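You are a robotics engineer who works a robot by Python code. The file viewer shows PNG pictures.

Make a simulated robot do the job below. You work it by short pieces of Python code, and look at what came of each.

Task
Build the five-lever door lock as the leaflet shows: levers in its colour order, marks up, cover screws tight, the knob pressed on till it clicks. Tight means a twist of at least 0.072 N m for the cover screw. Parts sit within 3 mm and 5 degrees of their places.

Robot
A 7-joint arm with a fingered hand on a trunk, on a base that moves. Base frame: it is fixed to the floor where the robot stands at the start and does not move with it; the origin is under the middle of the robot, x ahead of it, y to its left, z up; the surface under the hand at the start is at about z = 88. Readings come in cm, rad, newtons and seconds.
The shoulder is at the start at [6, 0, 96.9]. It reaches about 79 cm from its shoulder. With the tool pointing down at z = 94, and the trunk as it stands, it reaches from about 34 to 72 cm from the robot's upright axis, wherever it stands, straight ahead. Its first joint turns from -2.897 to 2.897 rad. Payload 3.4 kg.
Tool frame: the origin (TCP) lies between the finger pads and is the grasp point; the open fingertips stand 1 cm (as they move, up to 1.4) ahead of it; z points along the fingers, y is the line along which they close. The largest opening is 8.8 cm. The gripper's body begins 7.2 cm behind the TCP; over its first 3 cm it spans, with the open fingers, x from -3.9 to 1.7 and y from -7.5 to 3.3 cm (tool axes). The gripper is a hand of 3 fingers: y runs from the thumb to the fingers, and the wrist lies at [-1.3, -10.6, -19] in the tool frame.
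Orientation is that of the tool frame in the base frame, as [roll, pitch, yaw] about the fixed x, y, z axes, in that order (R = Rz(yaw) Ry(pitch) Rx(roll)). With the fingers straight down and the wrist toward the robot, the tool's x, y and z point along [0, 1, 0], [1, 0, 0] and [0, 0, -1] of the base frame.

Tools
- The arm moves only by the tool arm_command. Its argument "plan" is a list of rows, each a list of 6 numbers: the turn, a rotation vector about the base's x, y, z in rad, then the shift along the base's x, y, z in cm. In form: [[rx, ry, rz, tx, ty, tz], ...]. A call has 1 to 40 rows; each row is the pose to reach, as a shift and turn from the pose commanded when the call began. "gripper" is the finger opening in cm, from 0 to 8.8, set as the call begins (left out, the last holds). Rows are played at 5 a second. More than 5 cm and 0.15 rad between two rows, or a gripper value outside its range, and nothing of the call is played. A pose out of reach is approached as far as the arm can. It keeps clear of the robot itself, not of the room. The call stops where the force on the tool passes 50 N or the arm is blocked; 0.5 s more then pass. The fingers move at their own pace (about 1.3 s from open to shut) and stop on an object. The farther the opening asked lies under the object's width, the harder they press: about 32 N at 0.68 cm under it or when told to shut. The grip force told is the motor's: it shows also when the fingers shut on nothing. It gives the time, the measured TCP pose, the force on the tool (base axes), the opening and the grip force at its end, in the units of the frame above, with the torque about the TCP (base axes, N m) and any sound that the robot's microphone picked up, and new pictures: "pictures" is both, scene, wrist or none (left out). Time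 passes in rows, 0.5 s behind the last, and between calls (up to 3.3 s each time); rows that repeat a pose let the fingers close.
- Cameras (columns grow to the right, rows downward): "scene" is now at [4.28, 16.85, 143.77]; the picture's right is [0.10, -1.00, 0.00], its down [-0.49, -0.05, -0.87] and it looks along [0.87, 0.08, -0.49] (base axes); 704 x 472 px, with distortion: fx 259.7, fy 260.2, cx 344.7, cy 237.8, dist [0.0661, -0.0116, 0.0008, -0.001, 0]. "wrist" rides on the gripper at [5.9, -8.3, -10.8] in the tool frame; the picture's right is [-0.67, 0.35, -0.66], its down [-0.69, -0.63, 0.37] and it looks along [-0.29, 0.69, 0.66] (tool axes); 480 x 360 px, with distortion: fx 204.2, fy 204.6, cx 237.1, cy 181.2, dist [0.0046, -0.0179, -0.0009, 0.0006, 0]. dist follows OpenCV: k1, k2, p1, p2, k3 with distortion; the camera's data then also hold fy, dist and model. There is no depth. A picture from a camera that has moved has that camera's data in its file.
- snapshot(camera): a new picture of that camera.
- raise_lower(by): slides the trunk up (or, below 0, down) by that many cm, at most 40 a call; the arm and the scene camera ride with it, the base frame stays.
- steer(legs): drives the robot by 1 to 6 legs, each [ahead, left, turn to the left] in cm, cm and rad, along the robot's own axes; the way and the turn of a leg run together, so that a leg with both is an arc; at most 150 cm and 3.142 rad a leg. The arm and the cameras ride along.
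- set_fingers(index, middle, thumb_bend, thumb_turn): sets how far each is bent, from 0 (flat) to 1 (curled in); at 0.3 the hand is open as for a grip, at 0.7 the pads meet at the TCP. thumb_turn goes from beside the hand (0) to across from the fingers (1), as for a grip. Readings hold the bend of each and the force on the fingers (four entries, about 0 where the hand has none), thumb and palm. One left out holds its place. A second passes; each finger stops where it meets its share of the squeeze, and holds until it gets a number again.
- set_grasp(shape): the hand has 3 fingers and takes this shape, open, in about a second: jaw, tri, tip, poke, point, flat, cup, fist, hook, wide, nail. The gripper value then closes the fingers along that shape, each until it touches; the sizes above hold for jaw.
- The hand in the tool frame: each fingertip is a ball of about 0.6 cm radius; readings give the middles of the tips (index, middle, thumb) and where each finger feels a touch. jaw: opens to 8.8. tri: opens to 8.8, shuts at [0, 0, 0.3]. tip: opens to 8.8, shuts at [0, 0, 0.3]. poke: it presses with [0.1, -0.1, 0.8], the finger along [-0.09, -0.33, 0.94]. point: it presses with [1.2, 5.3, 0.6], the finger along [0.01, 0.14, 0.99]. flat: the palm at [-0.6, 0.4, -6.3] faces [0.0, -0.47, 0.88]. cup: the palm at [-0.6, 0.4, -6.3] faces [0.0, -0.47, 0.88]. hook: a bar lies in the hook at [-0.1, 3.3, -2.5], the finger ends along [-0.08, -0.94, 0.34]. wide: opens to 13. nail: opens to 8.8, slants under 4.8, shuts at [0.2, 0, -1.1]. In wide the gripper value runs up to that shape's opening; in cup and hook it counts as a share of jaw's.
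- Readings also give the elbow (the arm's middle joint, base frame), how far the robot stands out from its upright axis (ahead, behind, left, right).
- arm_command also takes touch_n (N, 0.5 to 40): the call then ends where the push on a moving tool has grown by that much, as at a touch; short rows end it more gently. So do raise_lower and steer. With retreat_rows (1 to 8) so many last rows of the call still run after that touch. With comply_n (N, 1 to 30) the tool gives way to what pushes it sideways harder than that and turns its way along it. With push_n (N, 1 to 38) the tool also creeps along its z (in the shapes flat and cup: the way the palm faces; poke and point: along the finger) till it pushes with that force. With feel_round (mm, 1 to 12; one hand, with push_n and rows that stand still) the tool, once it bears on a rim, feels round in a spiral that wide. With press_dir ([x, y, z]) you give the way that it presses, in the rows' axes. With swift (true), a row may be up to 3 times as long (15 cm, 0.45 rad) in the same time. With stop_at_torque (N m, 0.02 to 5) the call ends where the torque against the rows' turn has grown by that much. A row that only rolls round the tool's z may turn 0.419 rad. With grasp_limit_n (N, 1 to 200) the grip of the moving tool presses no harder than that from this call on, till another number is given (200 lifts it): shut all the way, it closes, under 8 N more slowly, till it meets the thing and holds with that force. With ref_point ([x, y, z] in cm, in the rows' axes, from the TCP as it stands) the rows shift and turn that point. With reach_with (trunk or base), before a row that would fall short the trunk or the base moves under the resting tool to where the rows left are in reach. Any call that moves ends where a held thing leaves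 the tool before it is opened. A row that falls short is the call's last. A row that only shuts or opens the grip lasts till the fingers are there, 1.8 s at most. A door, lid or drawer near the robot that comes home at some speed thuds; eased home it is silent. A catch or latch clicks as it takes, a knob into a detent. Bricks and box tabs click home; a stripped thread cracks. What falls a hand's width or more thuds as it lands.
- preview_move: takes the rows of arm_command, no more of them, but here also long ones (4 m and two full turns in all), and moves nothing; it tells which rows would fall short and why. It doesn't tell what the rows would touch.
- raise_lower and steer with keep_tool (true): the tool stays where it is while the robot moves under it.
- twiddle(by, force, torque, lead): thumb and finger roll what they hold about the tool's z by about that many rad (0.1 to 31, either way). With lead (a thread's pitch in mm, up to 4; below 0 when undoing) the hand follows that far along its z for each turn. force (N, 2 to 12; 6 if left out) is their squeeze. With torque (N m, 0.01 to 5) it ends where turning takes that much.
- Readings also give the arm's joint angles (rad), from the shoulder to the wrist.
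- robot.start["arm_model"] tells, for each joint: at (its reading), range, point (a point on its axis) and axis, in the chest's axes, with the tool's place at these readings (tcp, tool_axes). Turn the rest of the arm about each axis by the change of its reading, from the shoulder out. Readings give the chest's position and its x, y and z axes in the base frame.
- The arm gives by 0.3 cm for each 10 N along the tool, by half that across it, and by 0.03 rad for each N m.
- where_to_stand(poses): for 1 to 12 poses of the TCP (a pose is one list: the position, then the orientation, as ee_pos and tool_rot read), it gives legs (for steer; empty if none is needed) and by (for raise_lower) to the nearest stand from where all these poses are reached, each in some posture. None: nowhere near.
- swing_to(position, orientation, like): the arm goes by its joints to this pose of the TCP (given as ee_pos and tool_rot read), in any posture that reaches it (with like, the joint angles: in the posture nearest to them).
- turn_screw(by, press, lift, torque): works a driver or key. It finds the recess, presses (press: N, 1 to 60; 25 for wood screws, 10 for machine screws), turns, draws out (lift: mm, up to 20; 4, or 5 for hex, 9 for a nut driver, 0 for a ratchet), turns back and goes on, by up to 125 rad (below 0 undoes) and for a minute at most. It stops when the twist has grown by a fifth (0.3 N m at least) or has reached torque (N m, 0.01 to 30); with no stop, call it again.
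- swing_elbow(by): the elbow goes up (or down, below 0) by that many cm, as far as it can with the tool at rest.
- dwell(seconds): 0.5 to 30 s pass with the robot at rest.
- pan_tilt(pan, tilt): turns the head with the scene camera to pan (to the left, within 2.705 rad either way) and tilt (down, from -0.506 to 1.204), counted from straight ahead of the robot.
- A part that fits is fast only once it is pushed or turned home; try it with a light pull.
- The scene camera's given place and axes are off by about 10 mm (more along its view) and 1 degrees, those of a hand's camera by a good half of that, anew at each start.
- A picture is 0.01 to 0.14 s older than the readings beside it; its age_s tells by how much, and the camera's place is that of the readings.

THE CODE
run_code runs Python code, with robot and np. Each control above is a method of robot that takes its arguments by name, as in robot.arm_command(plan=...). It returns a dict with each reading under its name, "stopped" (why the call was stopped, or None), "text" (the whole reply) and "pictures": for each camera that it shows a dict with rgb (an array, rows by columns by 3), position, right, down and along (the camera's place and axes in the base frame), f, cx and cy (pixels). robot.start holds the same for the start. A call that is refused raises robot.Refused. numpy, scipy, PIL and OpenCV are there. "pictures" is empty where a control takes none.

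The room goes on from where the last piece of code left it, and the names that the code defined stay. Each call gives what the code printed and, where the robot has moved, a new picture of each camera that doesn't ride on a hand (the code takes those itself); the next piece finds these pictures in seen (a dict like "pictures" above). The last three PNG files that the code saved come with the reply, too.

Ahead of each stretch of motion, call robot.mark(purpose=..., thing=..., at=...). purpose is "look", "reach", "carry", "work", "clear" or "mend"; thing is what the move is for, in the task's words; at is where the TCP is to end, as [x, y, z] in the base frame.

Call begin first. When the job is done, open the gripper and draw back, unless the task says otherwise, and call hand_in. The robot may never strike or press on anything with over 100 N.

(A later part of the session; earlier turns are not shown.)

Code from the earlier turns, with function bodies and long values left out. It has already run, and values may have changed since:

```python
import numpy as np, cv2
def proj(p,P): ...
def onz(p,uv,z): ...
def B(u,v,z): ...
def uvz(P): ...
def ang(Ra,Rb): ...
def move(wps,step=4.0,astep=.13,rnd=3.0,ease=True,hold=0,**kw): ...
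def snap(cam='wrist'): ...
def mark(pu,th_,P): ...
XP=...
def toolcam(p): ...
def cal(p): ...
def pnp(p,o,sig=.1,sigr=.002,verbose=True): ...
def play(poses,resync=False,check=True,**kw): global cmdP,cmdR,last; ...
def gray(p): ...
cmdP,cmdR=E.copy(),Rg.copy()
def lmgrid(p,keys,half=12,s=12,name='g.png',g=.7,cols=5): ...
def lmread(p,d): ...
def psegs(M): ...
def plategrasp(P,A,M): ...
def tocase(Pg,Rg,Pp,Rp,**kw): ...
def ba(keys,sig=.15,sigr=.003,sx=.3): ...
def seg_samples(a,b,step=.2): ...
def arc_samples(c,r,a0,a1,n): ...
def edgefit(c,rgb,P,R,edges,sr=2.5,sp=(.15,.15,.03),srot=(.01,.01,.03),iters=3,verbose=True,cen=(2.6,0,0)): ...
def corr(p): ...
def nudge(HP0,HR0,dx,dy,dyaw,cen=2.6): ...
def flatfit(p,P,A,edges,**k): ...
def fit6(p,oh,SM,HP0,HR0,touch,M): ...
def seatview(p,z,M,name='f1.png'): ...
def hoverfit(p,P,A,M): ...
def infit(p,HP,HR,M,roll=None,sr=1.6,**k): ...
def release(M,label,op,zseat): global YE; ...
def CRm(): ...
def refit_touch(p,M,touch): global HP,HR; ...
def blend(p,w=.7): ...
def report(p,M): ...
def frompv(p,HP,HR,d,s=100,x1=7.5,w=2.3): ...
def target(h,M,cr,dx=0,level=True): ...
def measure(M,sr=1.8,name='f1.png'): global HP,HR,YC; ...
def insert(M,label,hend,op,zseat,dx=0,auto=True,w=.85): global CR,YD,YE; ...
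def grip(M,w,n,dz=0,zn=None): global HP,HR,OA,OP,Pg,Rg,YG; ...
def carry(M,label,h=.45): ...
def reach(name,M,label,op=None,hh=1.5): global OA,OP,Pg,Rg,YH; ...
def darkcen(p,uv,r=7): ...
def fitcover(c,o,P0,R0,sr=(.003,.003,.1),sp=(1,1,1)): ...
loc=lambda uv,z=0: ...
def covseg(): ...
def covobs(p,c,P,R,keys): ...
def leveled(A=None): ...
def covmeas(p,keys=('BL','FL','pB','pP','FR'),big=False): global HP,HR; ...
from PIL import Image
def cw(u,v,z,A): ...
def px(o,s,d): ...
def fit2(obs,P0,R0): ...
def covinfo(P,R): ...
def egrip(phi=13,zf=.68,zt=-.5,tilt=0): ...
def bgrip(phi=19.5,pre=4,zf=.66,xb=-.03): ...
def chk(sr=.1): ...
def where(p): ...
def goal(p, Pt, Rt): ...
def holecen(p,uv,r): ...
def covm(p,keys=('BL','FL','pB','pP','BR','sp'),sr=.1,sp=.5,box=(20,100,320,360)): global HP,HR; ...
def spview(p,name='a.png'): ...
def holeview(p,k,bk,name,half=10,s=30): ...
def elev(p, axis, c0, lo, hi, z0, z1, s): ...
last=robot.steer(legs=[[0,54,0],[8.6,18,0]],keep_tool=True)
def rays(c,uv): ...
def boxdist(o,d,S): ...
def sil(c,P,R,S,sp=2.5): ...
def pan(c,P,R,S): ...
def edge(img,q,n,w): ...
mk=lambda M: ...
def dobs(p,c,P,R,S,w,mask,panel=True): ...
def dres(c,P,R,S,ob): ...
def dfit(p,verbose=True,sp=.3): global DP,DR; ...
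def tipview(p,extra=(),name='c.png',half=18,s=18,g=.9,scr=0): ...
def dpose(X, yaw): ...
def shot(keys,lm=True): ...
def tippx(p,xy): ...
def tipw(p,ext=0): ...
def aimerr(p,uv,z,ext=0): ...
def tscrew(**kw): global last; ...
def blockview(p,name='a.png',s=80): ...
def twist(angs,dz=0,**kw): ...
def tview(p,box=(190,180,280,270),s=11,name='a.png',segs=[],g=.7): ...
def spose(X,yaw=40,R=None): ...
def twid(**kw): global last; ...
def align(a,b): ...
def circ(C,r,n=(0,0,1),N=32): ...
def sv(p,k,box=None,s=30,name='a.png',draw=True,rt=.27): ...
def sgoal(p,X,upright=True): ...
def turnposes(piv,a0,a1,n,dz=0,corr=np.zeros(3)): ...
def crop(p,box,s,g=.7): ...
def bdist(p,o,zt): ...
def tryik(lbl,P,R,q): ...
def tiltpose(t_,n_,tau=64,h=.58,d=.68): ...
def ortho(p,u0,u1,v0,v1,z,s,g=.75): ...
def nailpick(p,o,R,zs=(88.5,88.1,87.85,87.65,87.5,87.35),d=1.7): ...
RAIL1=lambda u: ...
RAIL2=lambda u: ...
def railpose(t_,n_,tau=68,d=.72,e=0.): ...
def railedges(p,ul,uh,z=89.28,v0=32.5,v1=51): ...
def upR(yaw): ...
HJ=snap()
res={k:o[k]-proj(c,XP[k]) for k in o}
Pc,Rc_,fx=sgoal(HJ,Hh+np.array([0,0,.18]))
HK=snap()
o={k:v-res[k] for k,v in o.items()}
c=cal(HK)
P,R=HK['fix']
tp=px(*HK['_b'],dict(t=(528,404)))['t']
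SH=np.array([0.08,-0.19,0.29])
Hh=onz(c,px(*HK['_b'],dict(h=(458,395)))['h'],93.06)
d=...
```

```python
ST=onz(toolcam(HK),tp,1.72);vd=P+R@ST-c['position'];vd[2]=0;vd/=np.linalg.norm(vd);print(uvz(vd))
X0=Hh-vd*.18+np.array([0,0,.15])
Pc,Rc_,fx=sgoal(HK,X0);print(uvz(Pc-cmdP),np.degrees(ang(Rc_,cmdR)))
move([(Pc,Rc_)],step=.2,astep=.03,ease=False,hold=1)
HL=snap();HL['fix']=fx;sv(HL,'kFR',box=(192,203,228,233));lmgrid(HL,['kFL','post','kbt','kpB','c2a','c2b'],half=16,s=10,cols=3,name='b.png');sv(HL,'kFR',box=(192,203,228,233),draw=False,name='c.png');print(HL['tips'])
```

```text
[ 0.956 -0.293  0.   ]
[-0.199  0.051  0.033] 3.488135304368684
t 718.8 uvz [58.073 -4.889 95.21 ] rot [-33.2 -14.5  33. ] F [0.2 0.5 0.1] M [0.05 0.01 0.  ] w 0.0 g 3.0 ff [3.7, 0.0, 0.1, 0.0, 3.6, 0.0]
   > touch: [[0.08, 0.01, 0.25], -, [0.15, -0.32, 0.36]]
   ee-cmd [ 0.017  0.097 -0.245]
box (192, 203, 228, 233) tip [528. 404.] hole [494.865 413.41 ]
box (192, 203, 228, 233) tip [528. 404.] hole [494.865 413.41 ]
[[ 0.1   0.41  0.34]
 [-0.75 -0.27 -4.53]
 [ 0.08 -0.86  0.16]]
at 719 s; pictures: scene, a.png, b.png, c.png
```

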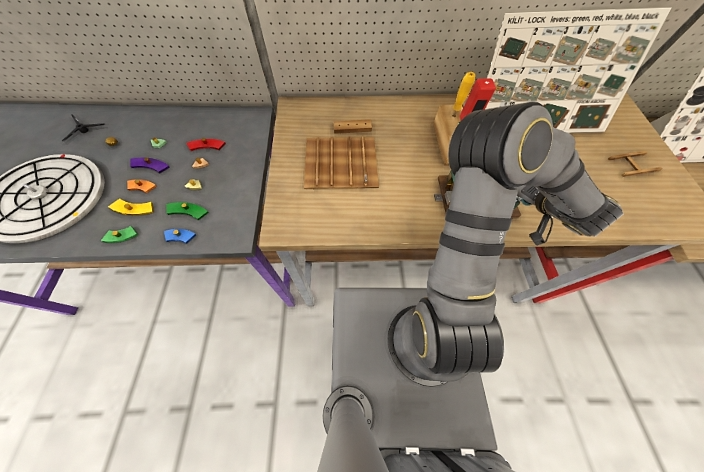

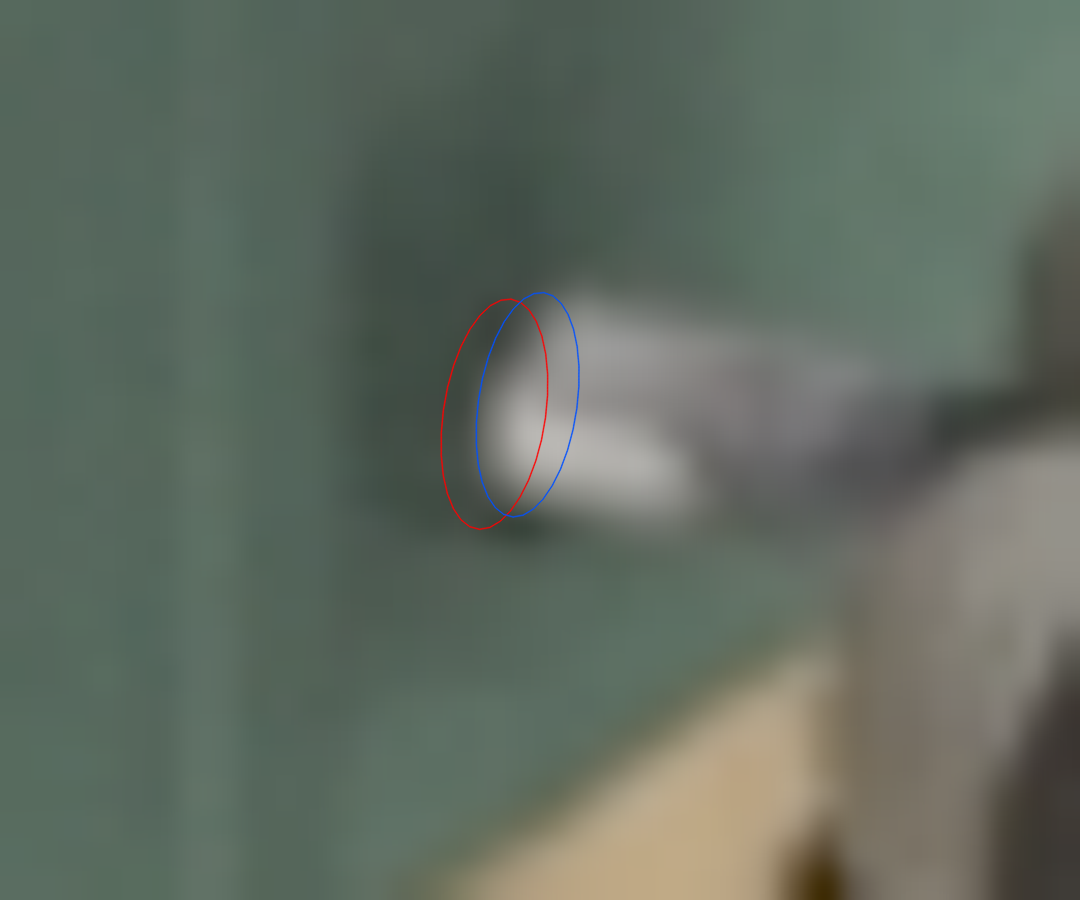

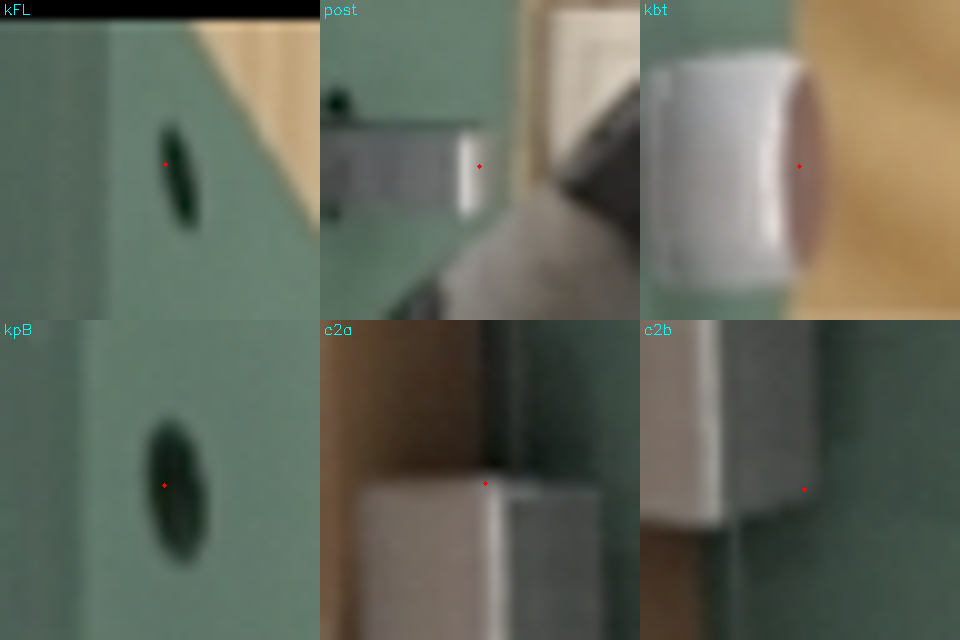

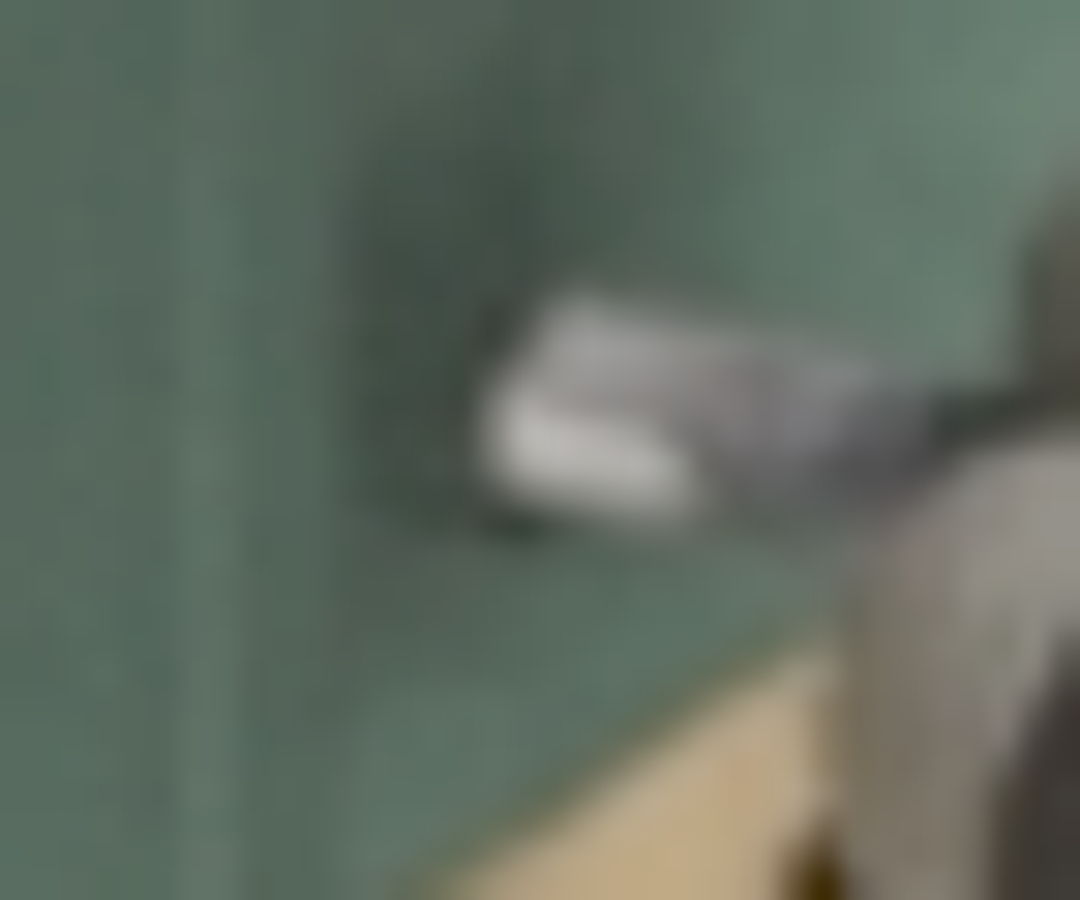

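```python
import inspect
print(uvz(cmdP), ST, SH, uvz(Hh), vd)
print(last['text'])
```

```text
[58.056 -4.985 95.455] [ 1.104 -0.305  1.72 ] [ 0.08 -0.19  0.29] [58.292 -5.216 93.06 ] [ 0.992 -0.123  0.   ]
time_s: 718.8
ee_pos: [58.04, 5.27, 95.21]
tool_rot: [3.061, 0.619, 2.316]
ft_force: [0.1, 0.5, 0.1]
wrist_torque: [0.05, 0.02, 0.0]
width: 0.0
grip_force: 3.0
shape: tip
bend: [0.67, 0.97, 0.68, 1.0]
finger forces: [3.7, 0.0, 0.1, 0.0, 3.6, 0.0]
fingertips: [[0.1, 0.41, 0.34], [-0.75, -0.27, -4.53], [0.08, -0.86, 0.16]]
touch: [[0.08, 0.01, 0.25], -, [0.15, -0.32, 0.36]]
joint angles: [-0.04, 0.773, -1.114, 2.091, -1.204, -1.213, 0.164]
elbow: [37.22, 29.31, 128.47]
joints allow a turn about the tool's z of: [6.283, -4.538]
trunk travel left (down, up): [-58.2, 0.8]
robot x, y, heading: [11.61, 27.41, 0.166]
stands out: [44.5, 27.6, 27.2, 32.9]
chest position: [11.66, 27.16, 110.82]
chest axes: [[0.9858, 0.1677, 0.0003], [-0.1677, 0.9858, -0.0002], [-0.0003, 0.0001, 1.0]]
head pan, tilt: [0.002, 1.1]
at 719 s; pictures: none, as the robot has not moved
```

```python
print({k:np.round(v,2) for k,v in res.items()} if 'res' in globals() else None)
o=lmread(HL,{'kFL':(180,178),'post':(483,173),'kbt':(807,171),'kpB':(176,492),'c2a':(498,484),'c2b':(820,496)})
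o2={k:v-res.get(k,0) for k,v in o.items()}
print(uvz(HL['fix'][0]),uvz(HL['ee']),uvz(cmdP))
fx0=HL['fix']
pnp(HL,o2)
P,R=HL['fix'];print('tip',uvz(P+R@ST),'hole',uvz(XP['kFR']),'axis',uvz(R@(ST-SH))/np.linalg.norm(ST-SH))
sv(HL,'kFR',name='a.png')
sv(HL,'kFR',name='b.png',draw=False)
Image.fromarray(HL['rgb']).resize((1200,900),Image.BICUBIC).save('c.png')
```

```text
{'kFL': array([0.27, 0.21]), 'post': array([-0.7 ,  0.37]), 'kbt': array([-0.21,  0.08]), 'kpB': array([ 0.04, -0.58]), 'c2a': array([-0.27,  0.16]), 'c2b': array([0.08, 0.06]), 'kFR': array([ 0.52, -0.29])}
[58.199 -4.979 95.267] [58.073 -4.889 95.21 ] [58.056 -4.985 95.455]
pnp [ 0.05  -0.065 -0.005] [ 0.005  0.017 -0.006] {'kFL': [0.1, 0.1], 'post': [-0.1, 0.0], 'kbt': [-0.1, 0.1], 'kpB': [0.0, -0.4], 'c2a': [0.1, 0.6], 'c2b': [-0.0, -0.3]}
tip [58.043 -5.134 93.148] hole [58.236 -5.232 93.06 ] axis [-0.001  0.001 -1.   ]
box (189, 199, 225, 229) tip [618. 524.] hole [621.872 540.204]
box (189, 199, 225, 229) tip [618. 524.] hole [621.872 540.204]
at 719 s; pictures: a.png, b.png, c.png
```

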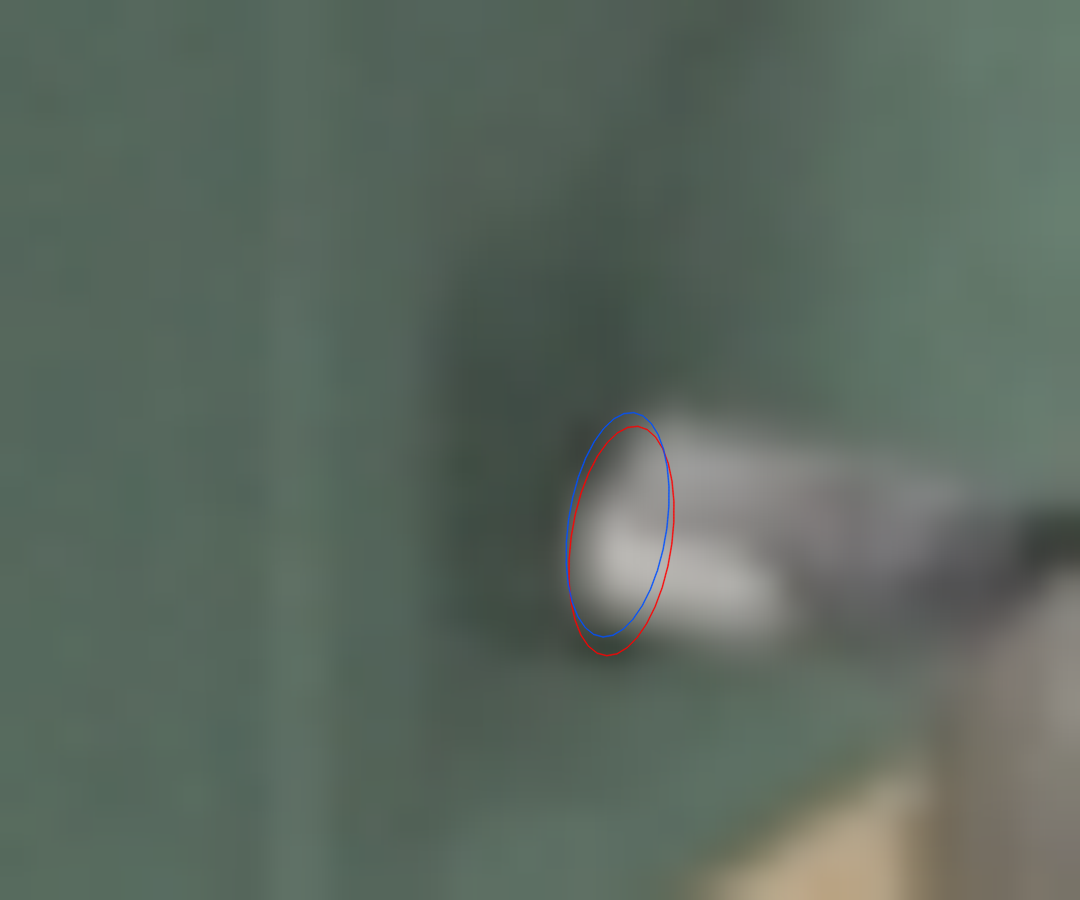

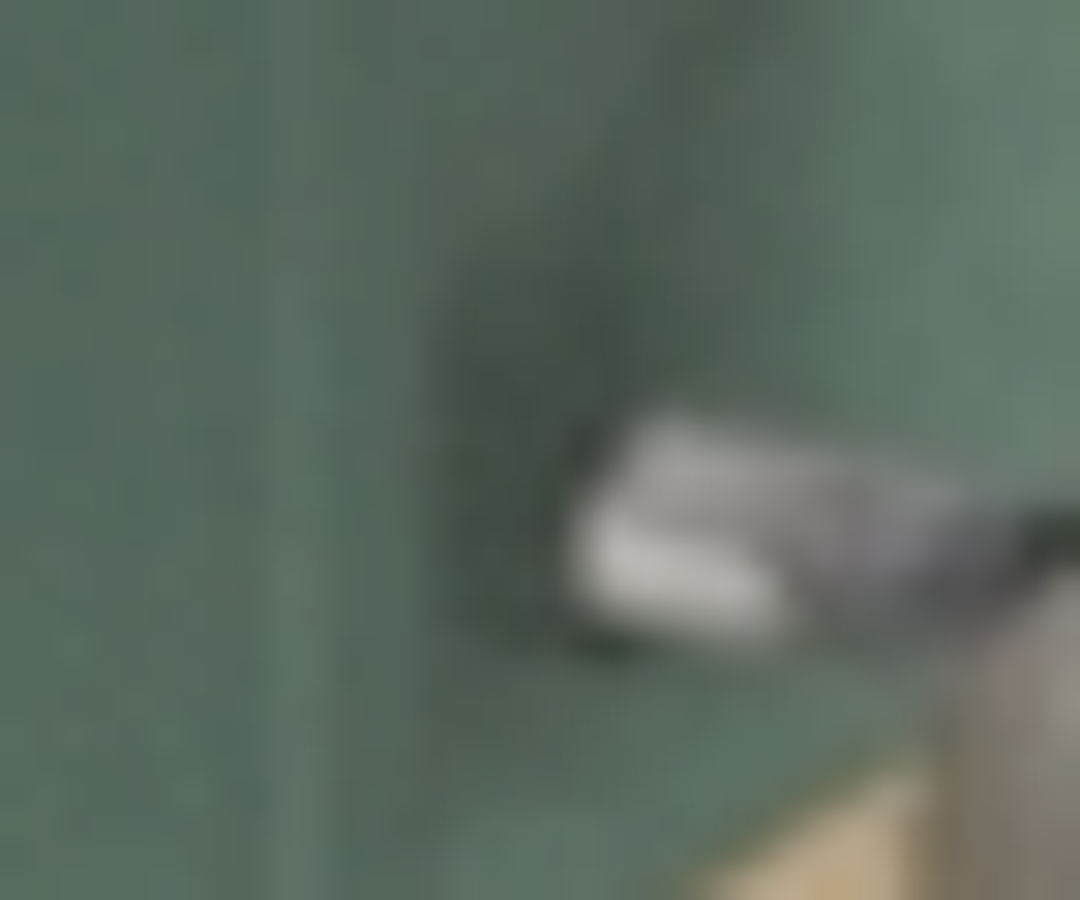

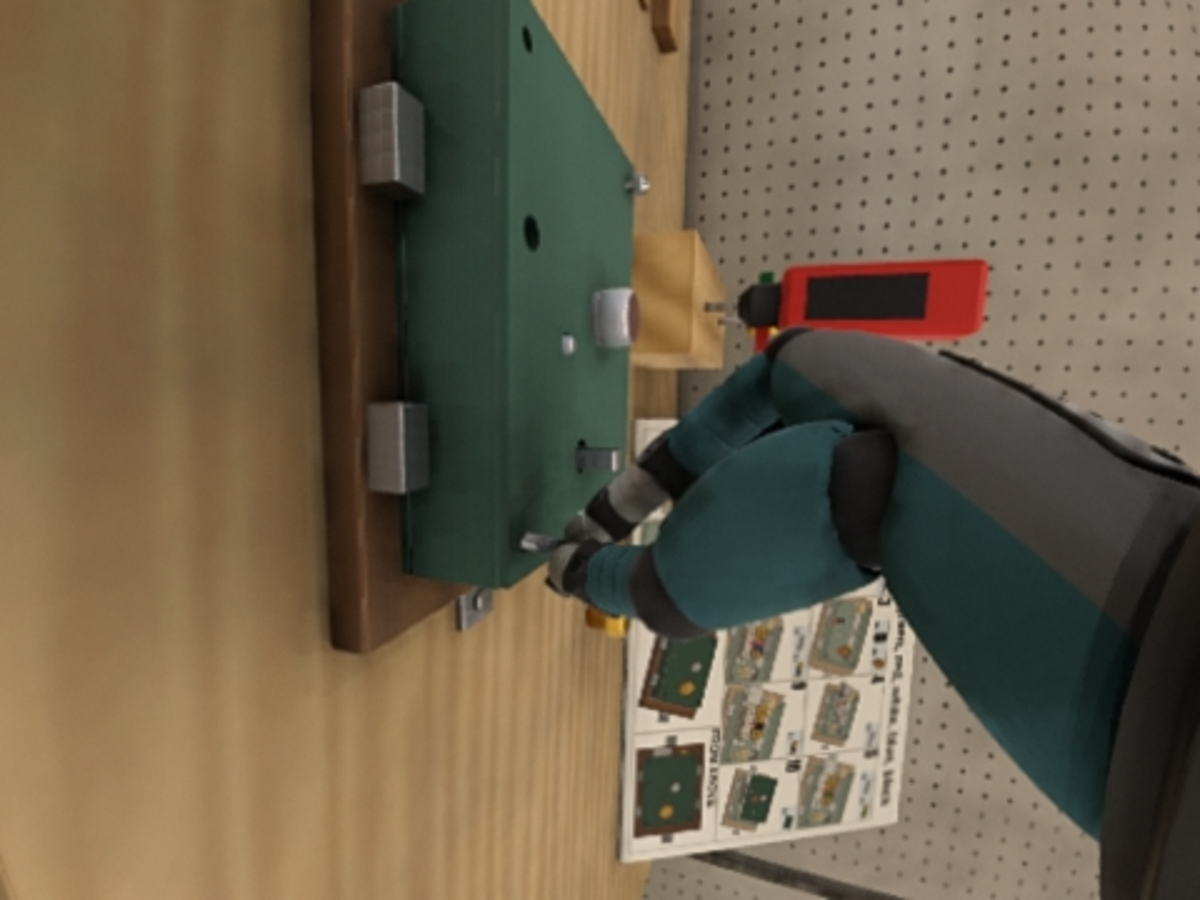

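```python
lat=np.cross(vd,[0,0,1.]);print(uvz(lat))
Z=np.array([0,0,1.])
P0=cmdP.copy()
ps=[(P0+.038*lat+f*vd-d*Z,cmdR) for f,d in [(.03,.03),(.09,.08),(.15,.13),(.21,.18),(.24,.23),(.24,.3),(.24,.37),(.24,.44),(.24,.52)]]
mark('carry','cover screw',ps[-1][0])
r=play(ps,touch_n=1.4)
HM=snap();HM['fix']=(HL['fix'][0]+(cmdP-P0),HL['fix'][1])
sv(HM,'kFR',box=(189,199,225,229),draw=False,name='a.png')
lmgrid(HM,['kFL','post','kbt','kpB','c2a','c2b'],half=10,s=16,cols=3)
```

```text
[-0.293 -0.956  0.   ]
t 720.9 uvz [58.39  -5.107 94.92 ] rot [-33.2 -14.5  33. ] F [-0.  -0.1  1.4] M [-0.01  0.01 -0.02] w 0.0 g 2.6 ff [3.0, 0.1, 0.1, 0.0, 2.9, 0.0]
   > touch: [[0.06, 0.0, 0.33], -, [0.12, -0.27, 0.26]]
   > stopped in row 8: the force on the tool changed by as much as was asked
   ee-cmd [ 0.116 -0.015 -0.015]
box (189, 199, 225, 229) tip [618. 524.] hole [774.372 542.909]
at 721 s; pictures: scene, a.png, g.png
```

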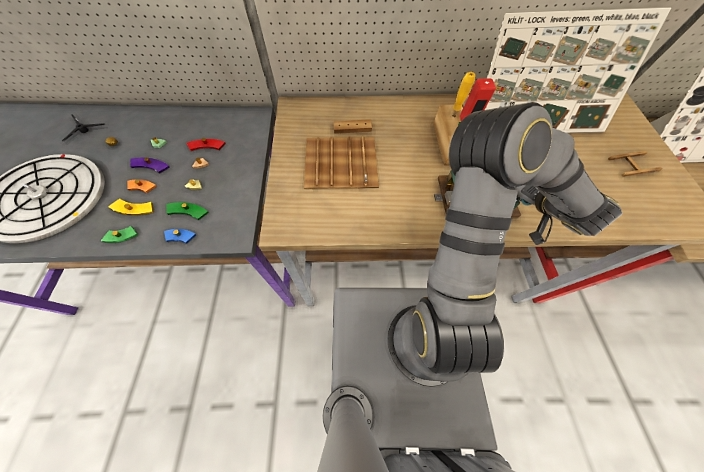

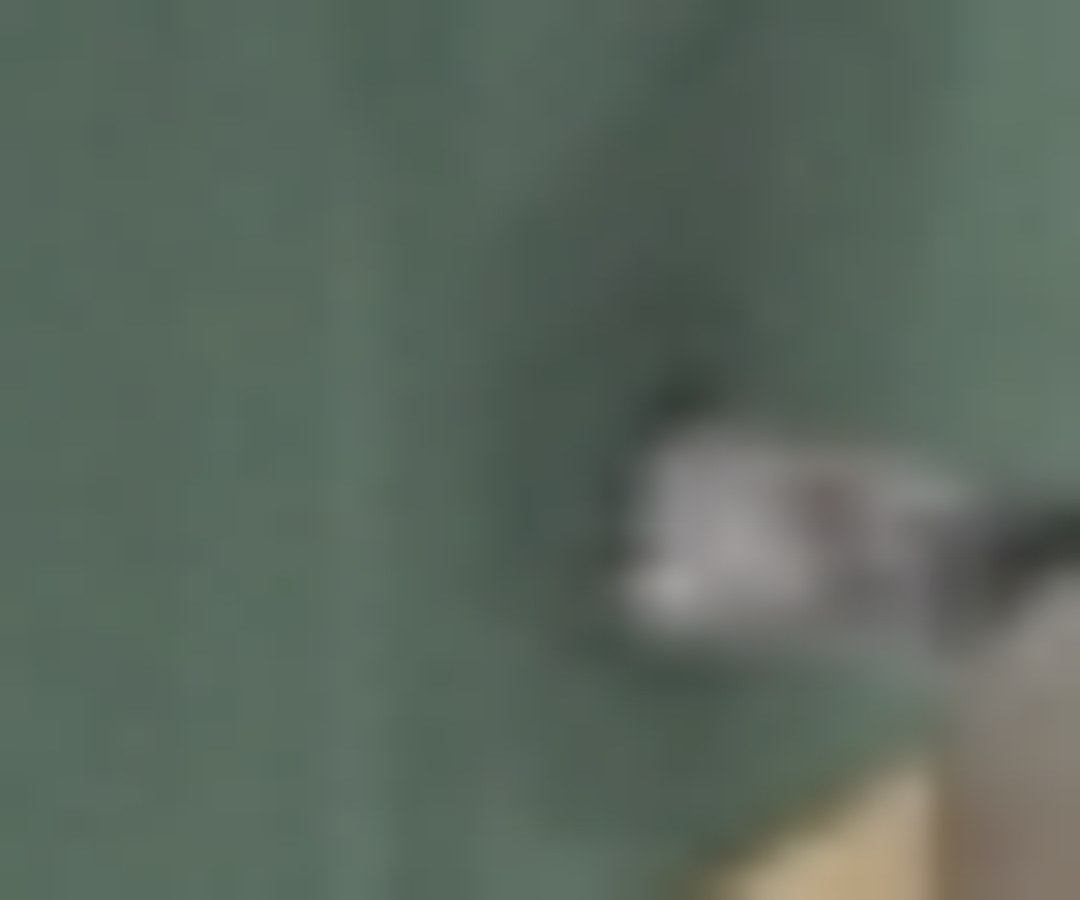

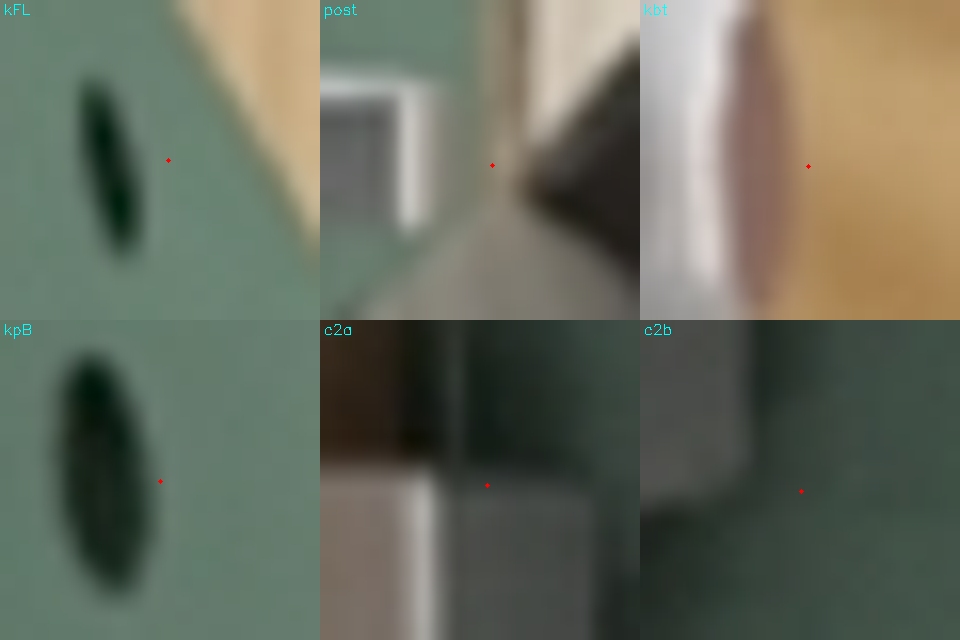

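```python
o=lmread(HM,{'kFL':(110,170),'post':(414,160),'kbt':(762,168),'kpB':(103,475),'c2a':(433,470),'c2b':(751,485)})
o2={k:v-res.get(k,0) for k,v in o.items()}
pnp(HM,o2)
P,R=HM['fix'];print('tcp',uvz(P),'moved',uvz(P-HL['fix'][0]),'tip',uvz(P+R@ST),'hole',uvz(XP['kFR']),'axis',uvz(R@(ST-SH))/np.linalg.norm(ST-SH))
print(uvz(cmdP),uvz(P0))
sv(HM,'kFR',box=(189,199,225,229),name='a.png')
a=crop(HL,(195,195,255,245),10);b=crop(HM,(195,195,255,245),10)
Image.fromarray(np.hstack([a,b])).save('b.png')
```

```text
pnp [-0.065  0.012  0.054] [-0.014 -0.025  0.012] {'kFL': [0.1, 0.2], 'post': [1.1, 0.1], 'kbt': [-0.2, -0.2], 'kpB': [-0.0, -0.3], 'c2a': [-0.4, 0.5], 'c2b': [-0.1, -0.4]}
tcp [58.326 -5.095 94.974] moved [ 0.202 -0.142 -0.231] tip [58.247 -5.277 92.917] hole [58.236 -5.232 93.06 ] axis [ 0.     0.001 -1.   ]
[58.274 -5.092 94.935] [58.056 -4.985 95.455]
box (189, 199, 225, 229) tip [618. 524.] hole [669.086 513.422]
at 721 s; pictures: a.png, b.png
```

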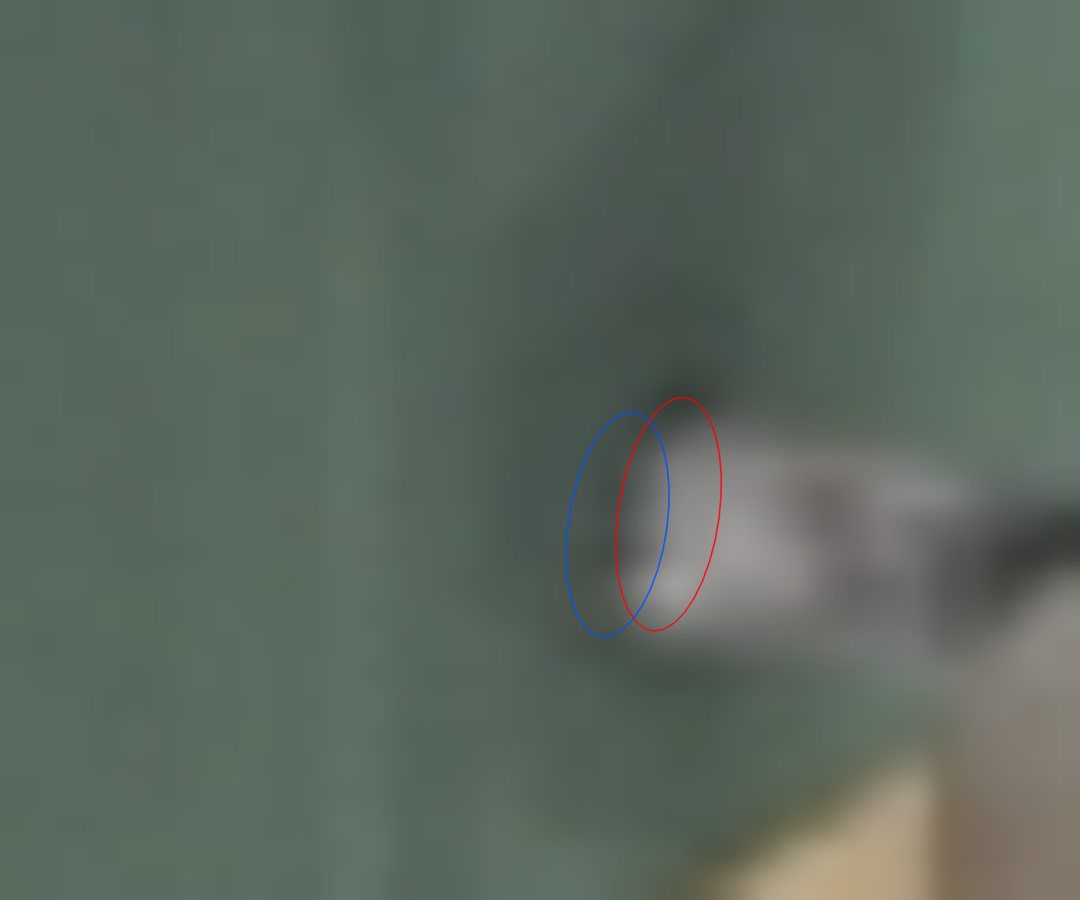

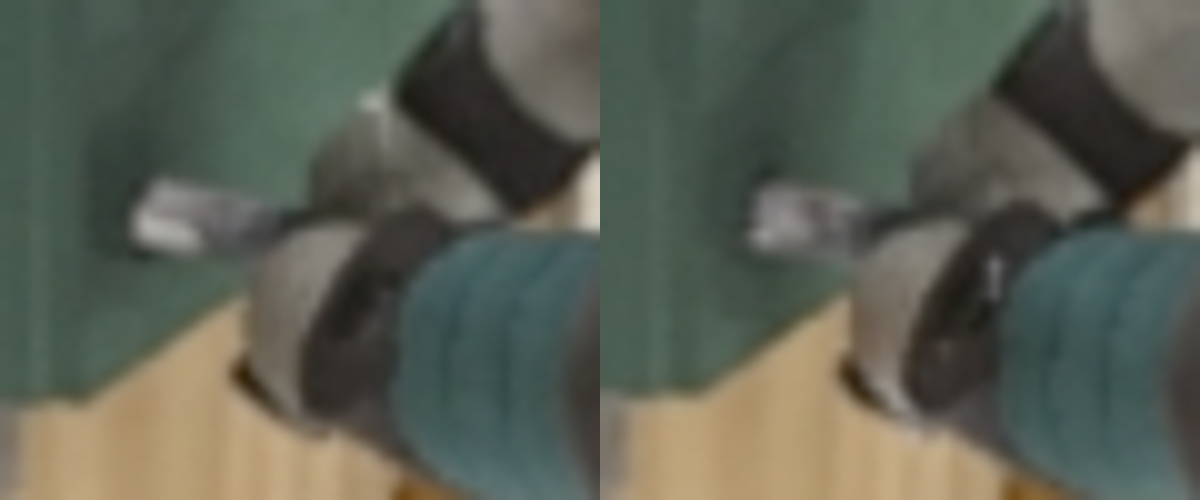

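```python
P1=cmdP.copy()
ps=[(P1-l*lat-d*Z,cmdR) for l,d in [(.025,0),(.045,0),(.045,.03),(.045,.08),(.045,.14),(.045,.21),(.045,.29),(.045,.37),(.045,.45),(.045,.53),(.045,.6)]]
mark('carry','cover screw',ps[-1][0])
r=play(ps,touch_n=1.5)
HN=snap();HN['fix']=(HN['ee'],HM['fix'][1])
sv(HN,'kFR',box=(189,199,225,229),draw=False,name='a.png')
lmgrid(HN,['kFL','post','kbt','kpB','c2a','c2b'],half=10,s=16,cols=3)
```

```text
t 722.8 uvz [58.167 -5.047 94.85 ] rot [-33.2 -14.5  33. ] F [-0.2  0.4  1. ] M [0.   0.   0.02] w 0.0 g 3.4 ff [3.6, 0.1, 0.1, 0.0, 3.8, 0.0]
   > touch: [[0.02, 0.1, 0.25], -, [0.08, -0.28, 0.31]]
   > stopped in row 7: the force on the tool changed by as much as was asked
   ee-cmd [-0.12   0.002  0.   ]
box (189, 199, 225, 229) tip [618. 524.] hole [744.316 522.925]
at 723 s; pictures: scene, a.png, g.png
```

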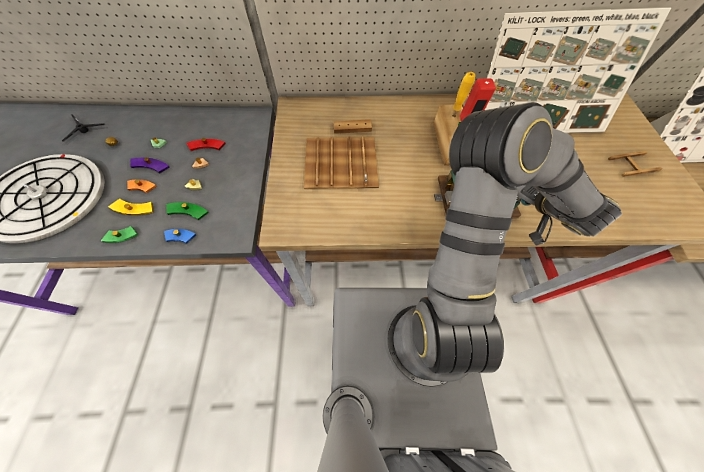

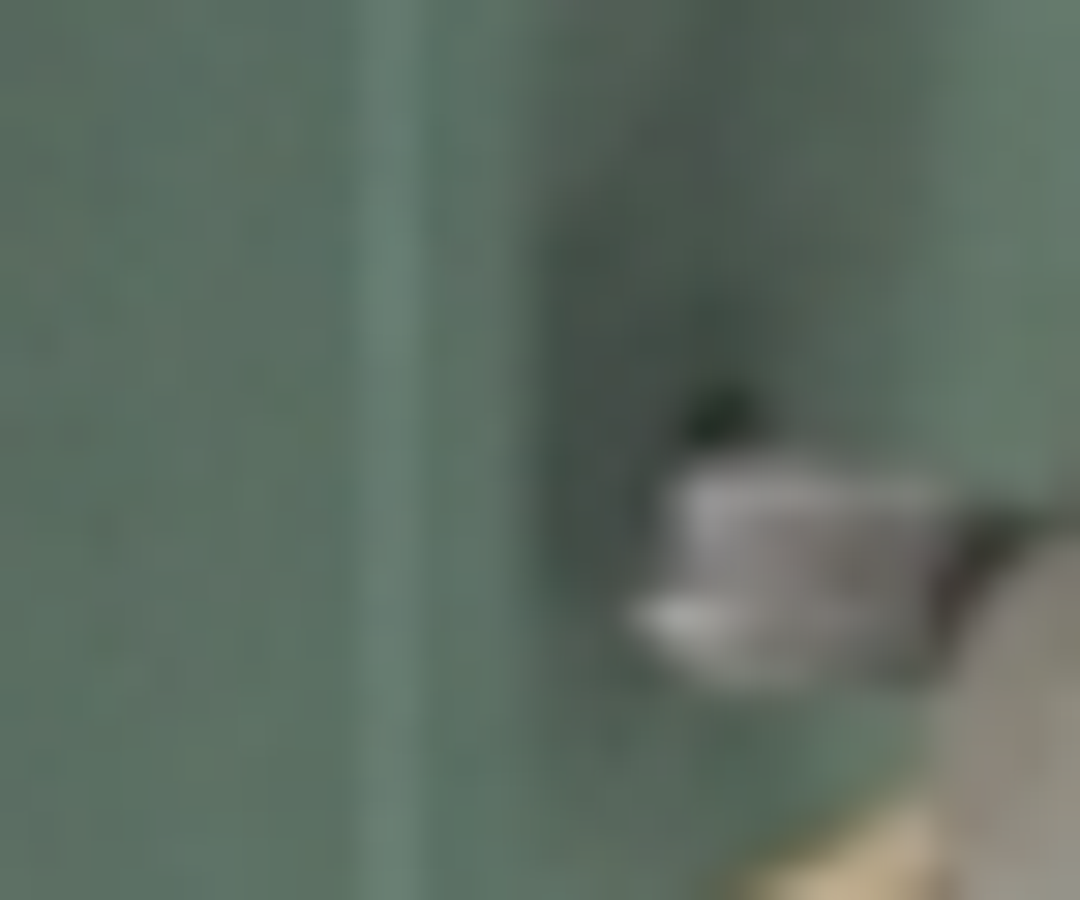

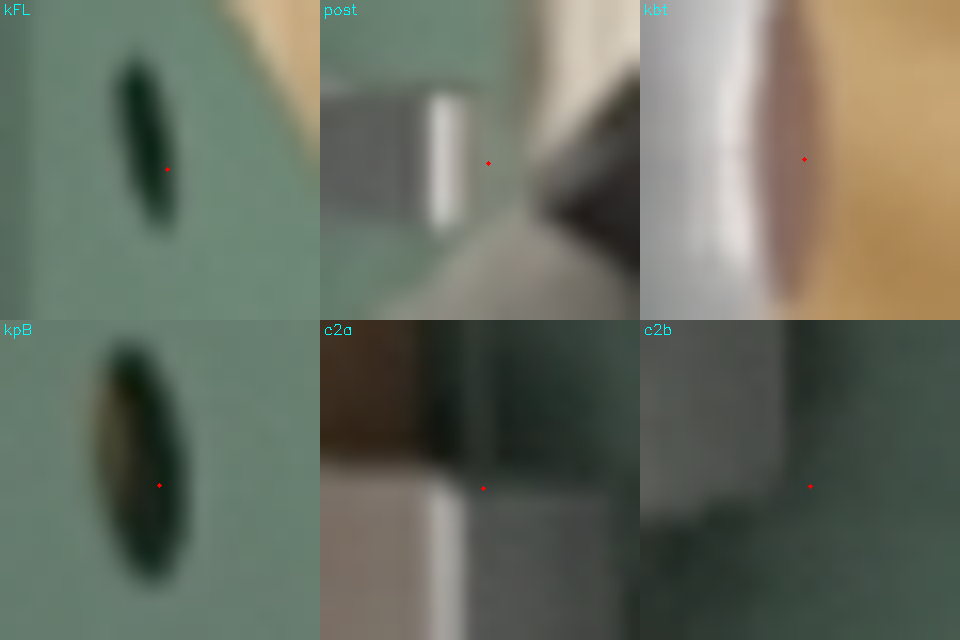

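```python
o=lmread(HN,{'kFL':(146,146),'post':(445,162),'kbt':(793,150),'kpB':(140,463),'c2a':(456,478),'c2b':(785,487)})
o2={k:v-res.get(k,0) for k,v in o.items()}
pnp(HN,o2)
P,R=HN['fix'];print('tcp',uvz(P),'moved',uvz(P-HM['fix'][0]),'tip',uvz(P+R@ST),'hole',uvz(XP['kFR']),'axis',uvz(R@(ST-SH))/np.linalg.norm(ST-SH))
sv(HN,'kFR',box=(189,199,225,229),name='a.png')
c=cal(HN);print({k:(v if np.ndim(v)==0 else np.round(v,2)) for k,v in c.items() if k!='rgb'} if isinstance(c,dict) else c)
a=crop(HL,(195,195,255,245),8);b=crop(HM,(195,195,255,245),8);d=crop(HN,(195,195,255,245),8)
Image.fromarray(np.hstack([a,b,d])).save('b.png')
for p in (HL,HM,HN): print(p['tips'])
```

```text
pnp [ 0.095 -0.037  0.06 ] [-0.02  -0.022 -0.031] {'kFL': [0.1, 0.2], 'post': [1.1, 0.1], 'kbt': [-0.3, 0.1], 'kpB': [-0.1, -0.2], 'c2a': [-0.3, 0.2], 'c2b': [0.2, -0.4]}
tcp [58.262 -5.084 94.91 ] moved [-0.064  0.011 -0.065] tip [58.183 -5.266 92.853] hole [58.236 -5.232 93.06 ] axis [ 0.     0.001 -1.   ]
box (189, 199, 225, 229) tip [618. 524.] hole [704.995 514.61 ]
Traceback (most recent call last):
  File "code361", line 6, in <module>
    c=cal(HN);print({k:(v if np.ndim(v)==0 else np.round(v,2)) for k,v in c.items() if k!='rgb'} if isinstance(c,dict) else c)
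                             ~~~~~~~^^^
ValueError: setting an array element with a sequence. The requested array has an inhomogeneous shape after 2 dimensions. The detected shape was (2, 3) + inhomogeneous part.
at 723 s; pictures: a.png
```

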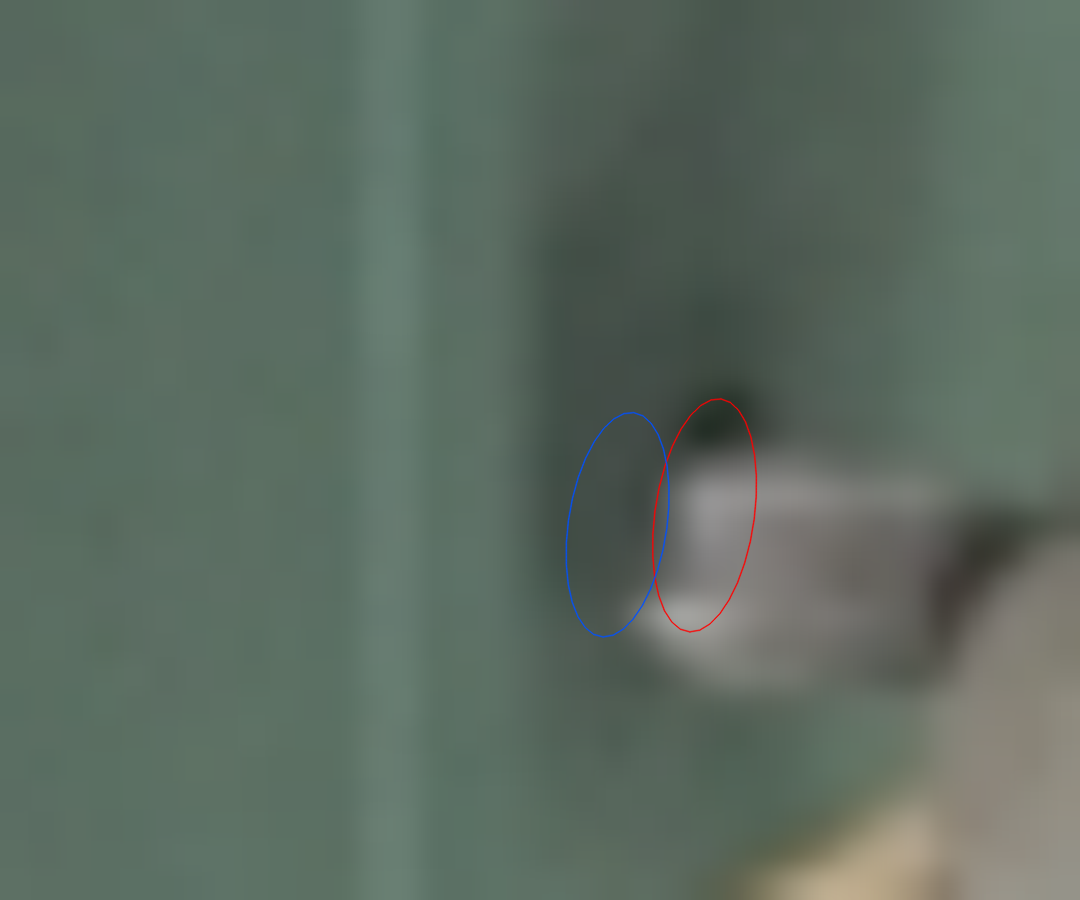

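```python
a=crop(HL,(200,200,240,236),13,.6);b=crop(HM,(200,200,240,236),13,.6);d=crop(HN,(200,200,240,236),13,.6)
Image.fromarray(np.hstack([a,b,d])).save('b.png')
for p in (HL,HM,HN): print(p['tips'][[0,2]])
c=cal(HN);print(c.keys())
C=np.array(c['position']) if 'position' in c else None
print(uvz(C),uvz(XP['kFR']-C))
P,R=HN['fix']
for nm,dv in [('toolx',R[:,0]),('tooly',R[:,1]),('toolz',R[:,2]),('u',B(1,0,0)-B(0,0,0)),('v',B(0,1,0)-B(0,0,0)),('z',Z)]:
    print(nm,uvz(dv),(proj(c,XP['kFR']+.1*dv)-proj(c,XP['kFR']))*30)
# average several frames for a cleaner view
def avg(n=8):
    ps=[snap() for i in range(n)];p=ps[0];p['rgb']=np.mean([q['rgb'].astype(np.float32) for q in ps],0).round().astype(np.uint8);return p
HO=avg();HO['fix']=HN['fix']
sv(HO,'kFR',box=(196,202,232,232),draw=False,name='a.png')
```

```text
[[ 0.1   0.41  0.34]
 [ 0.08 -0.86  0.16]]
[[ 0.06  0.38  0.41]
 [ 0.1  -0.76  0.23]]
[[ 0.12  0.15  0.36]
 [ 0.12 -0.66  0.37]]
dict_keys(['position', 'right', 'down', 'along', 'f', 'cx', 'cy', 'fy', 'dist', 'model', 'age_s', 'rgb', 'cam', 'ee', 'R', 'cmd', 'tips', 'q', 'id', 'fix', '_b', '_g'])
[45.103 -1.297 99.56 ] [13.133 -3.935 -6.5  ]
toolx [-0.439  0.685 -0.581] [-29.418 -26.098]
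tooly [0.814 0.577 0.066] [ 17.761 -30.926]
toolz [ 0.38  -0.444 -0.812] [-23.232  10.438]
u [1. 0. 0.] [18.433 -9.793]
v [0. 1. 0.] [  0.531 -40.469]
z [0. 0. 1.] [37.241  4.586]
box (196, 202, 232, 232) tip [408. 434.] hole [494.995 424.61 ]
at 723 s; pictures: b.png, a.png
```

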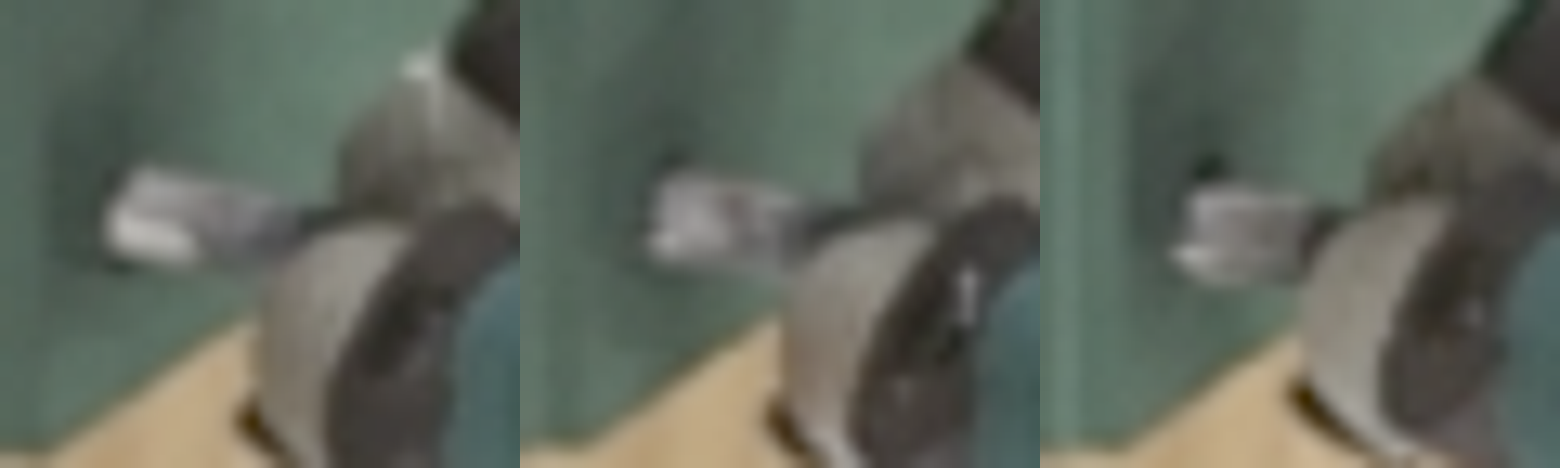

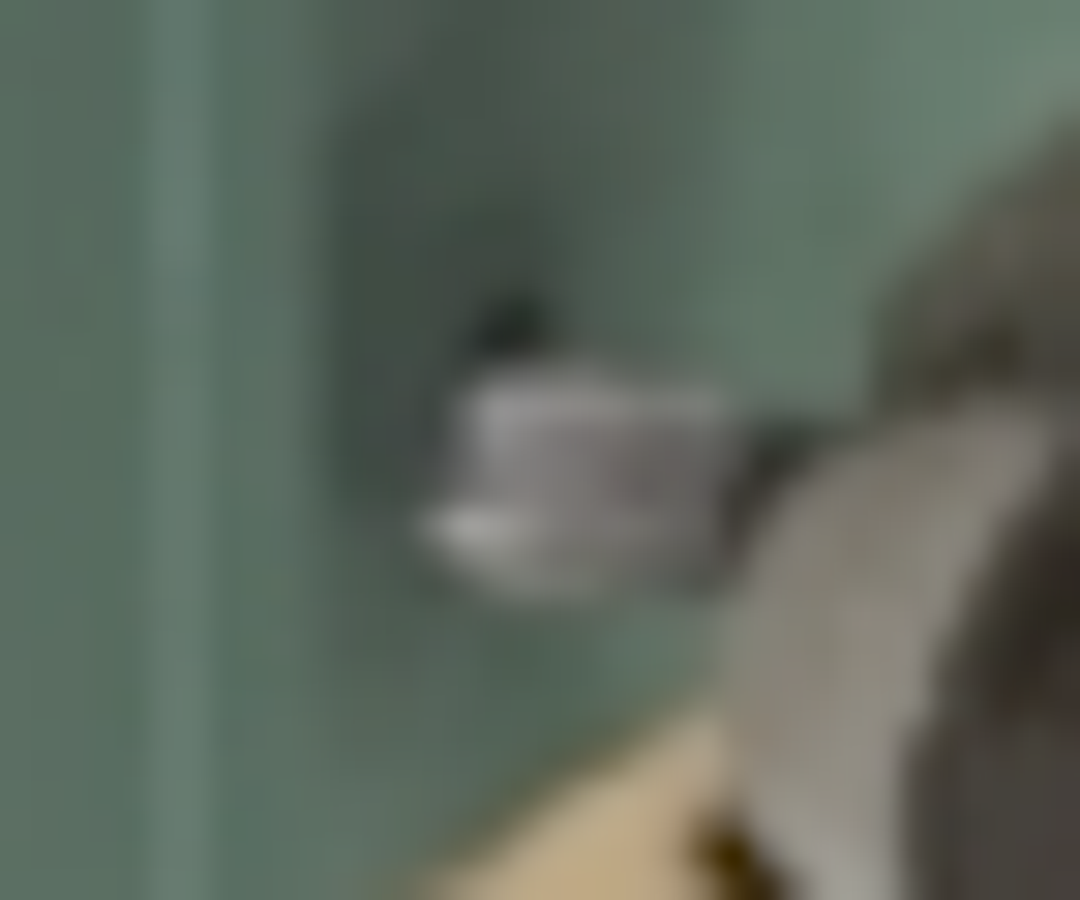

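```python
Uv=B(1,0,0)-B(0,0,0);Vv=B(0,1,0)-B(0,0,0)
P1=cmdP.copy()
ps=[(P1+a*Uv+b*Vv+d*Z,cmdR) for a,b,d in [(0,0,.1),(.01,.04,.17),(.04,.13,.17)]]
mark('mend','cover screw',ps[-1][0])
r=play(ps)
HP=avg(6);HP['fix']=(HN['fix'][0]+ps[-1][0]-P1,HN['fix'][1])
sv(HP,'kFR',box=(196,202,232,232),draw=False,name='a.png')
lmgrid(HP,['kFL','post','kbt','kpB','c2a','c2b'],half=10,s=16,cols=3)
print(HP['tips'][[0,2]])
```

```text
t 724.0 uvz [58.326 -4.953 95.06 ] rot [-33.2 -14.5  33. ] F [-0.8  0.2  0.1] M [ 0.01  0.01 -0.03] w 0.0 g 4.0 ff [0.1, 0.1, 0.0, 0.1, 0.0, 0.1]
   ee-cmd [-0.002 -0.034  0.04 ]
box (196, 202, 232, 232) tip [408. 434.] hole [423.867 473.247]
[[ 0.12  0.15  0.36]
 [-0.05 -0.26  0.28]]
at 725 s; pictures: scene, a.png, g.png
```

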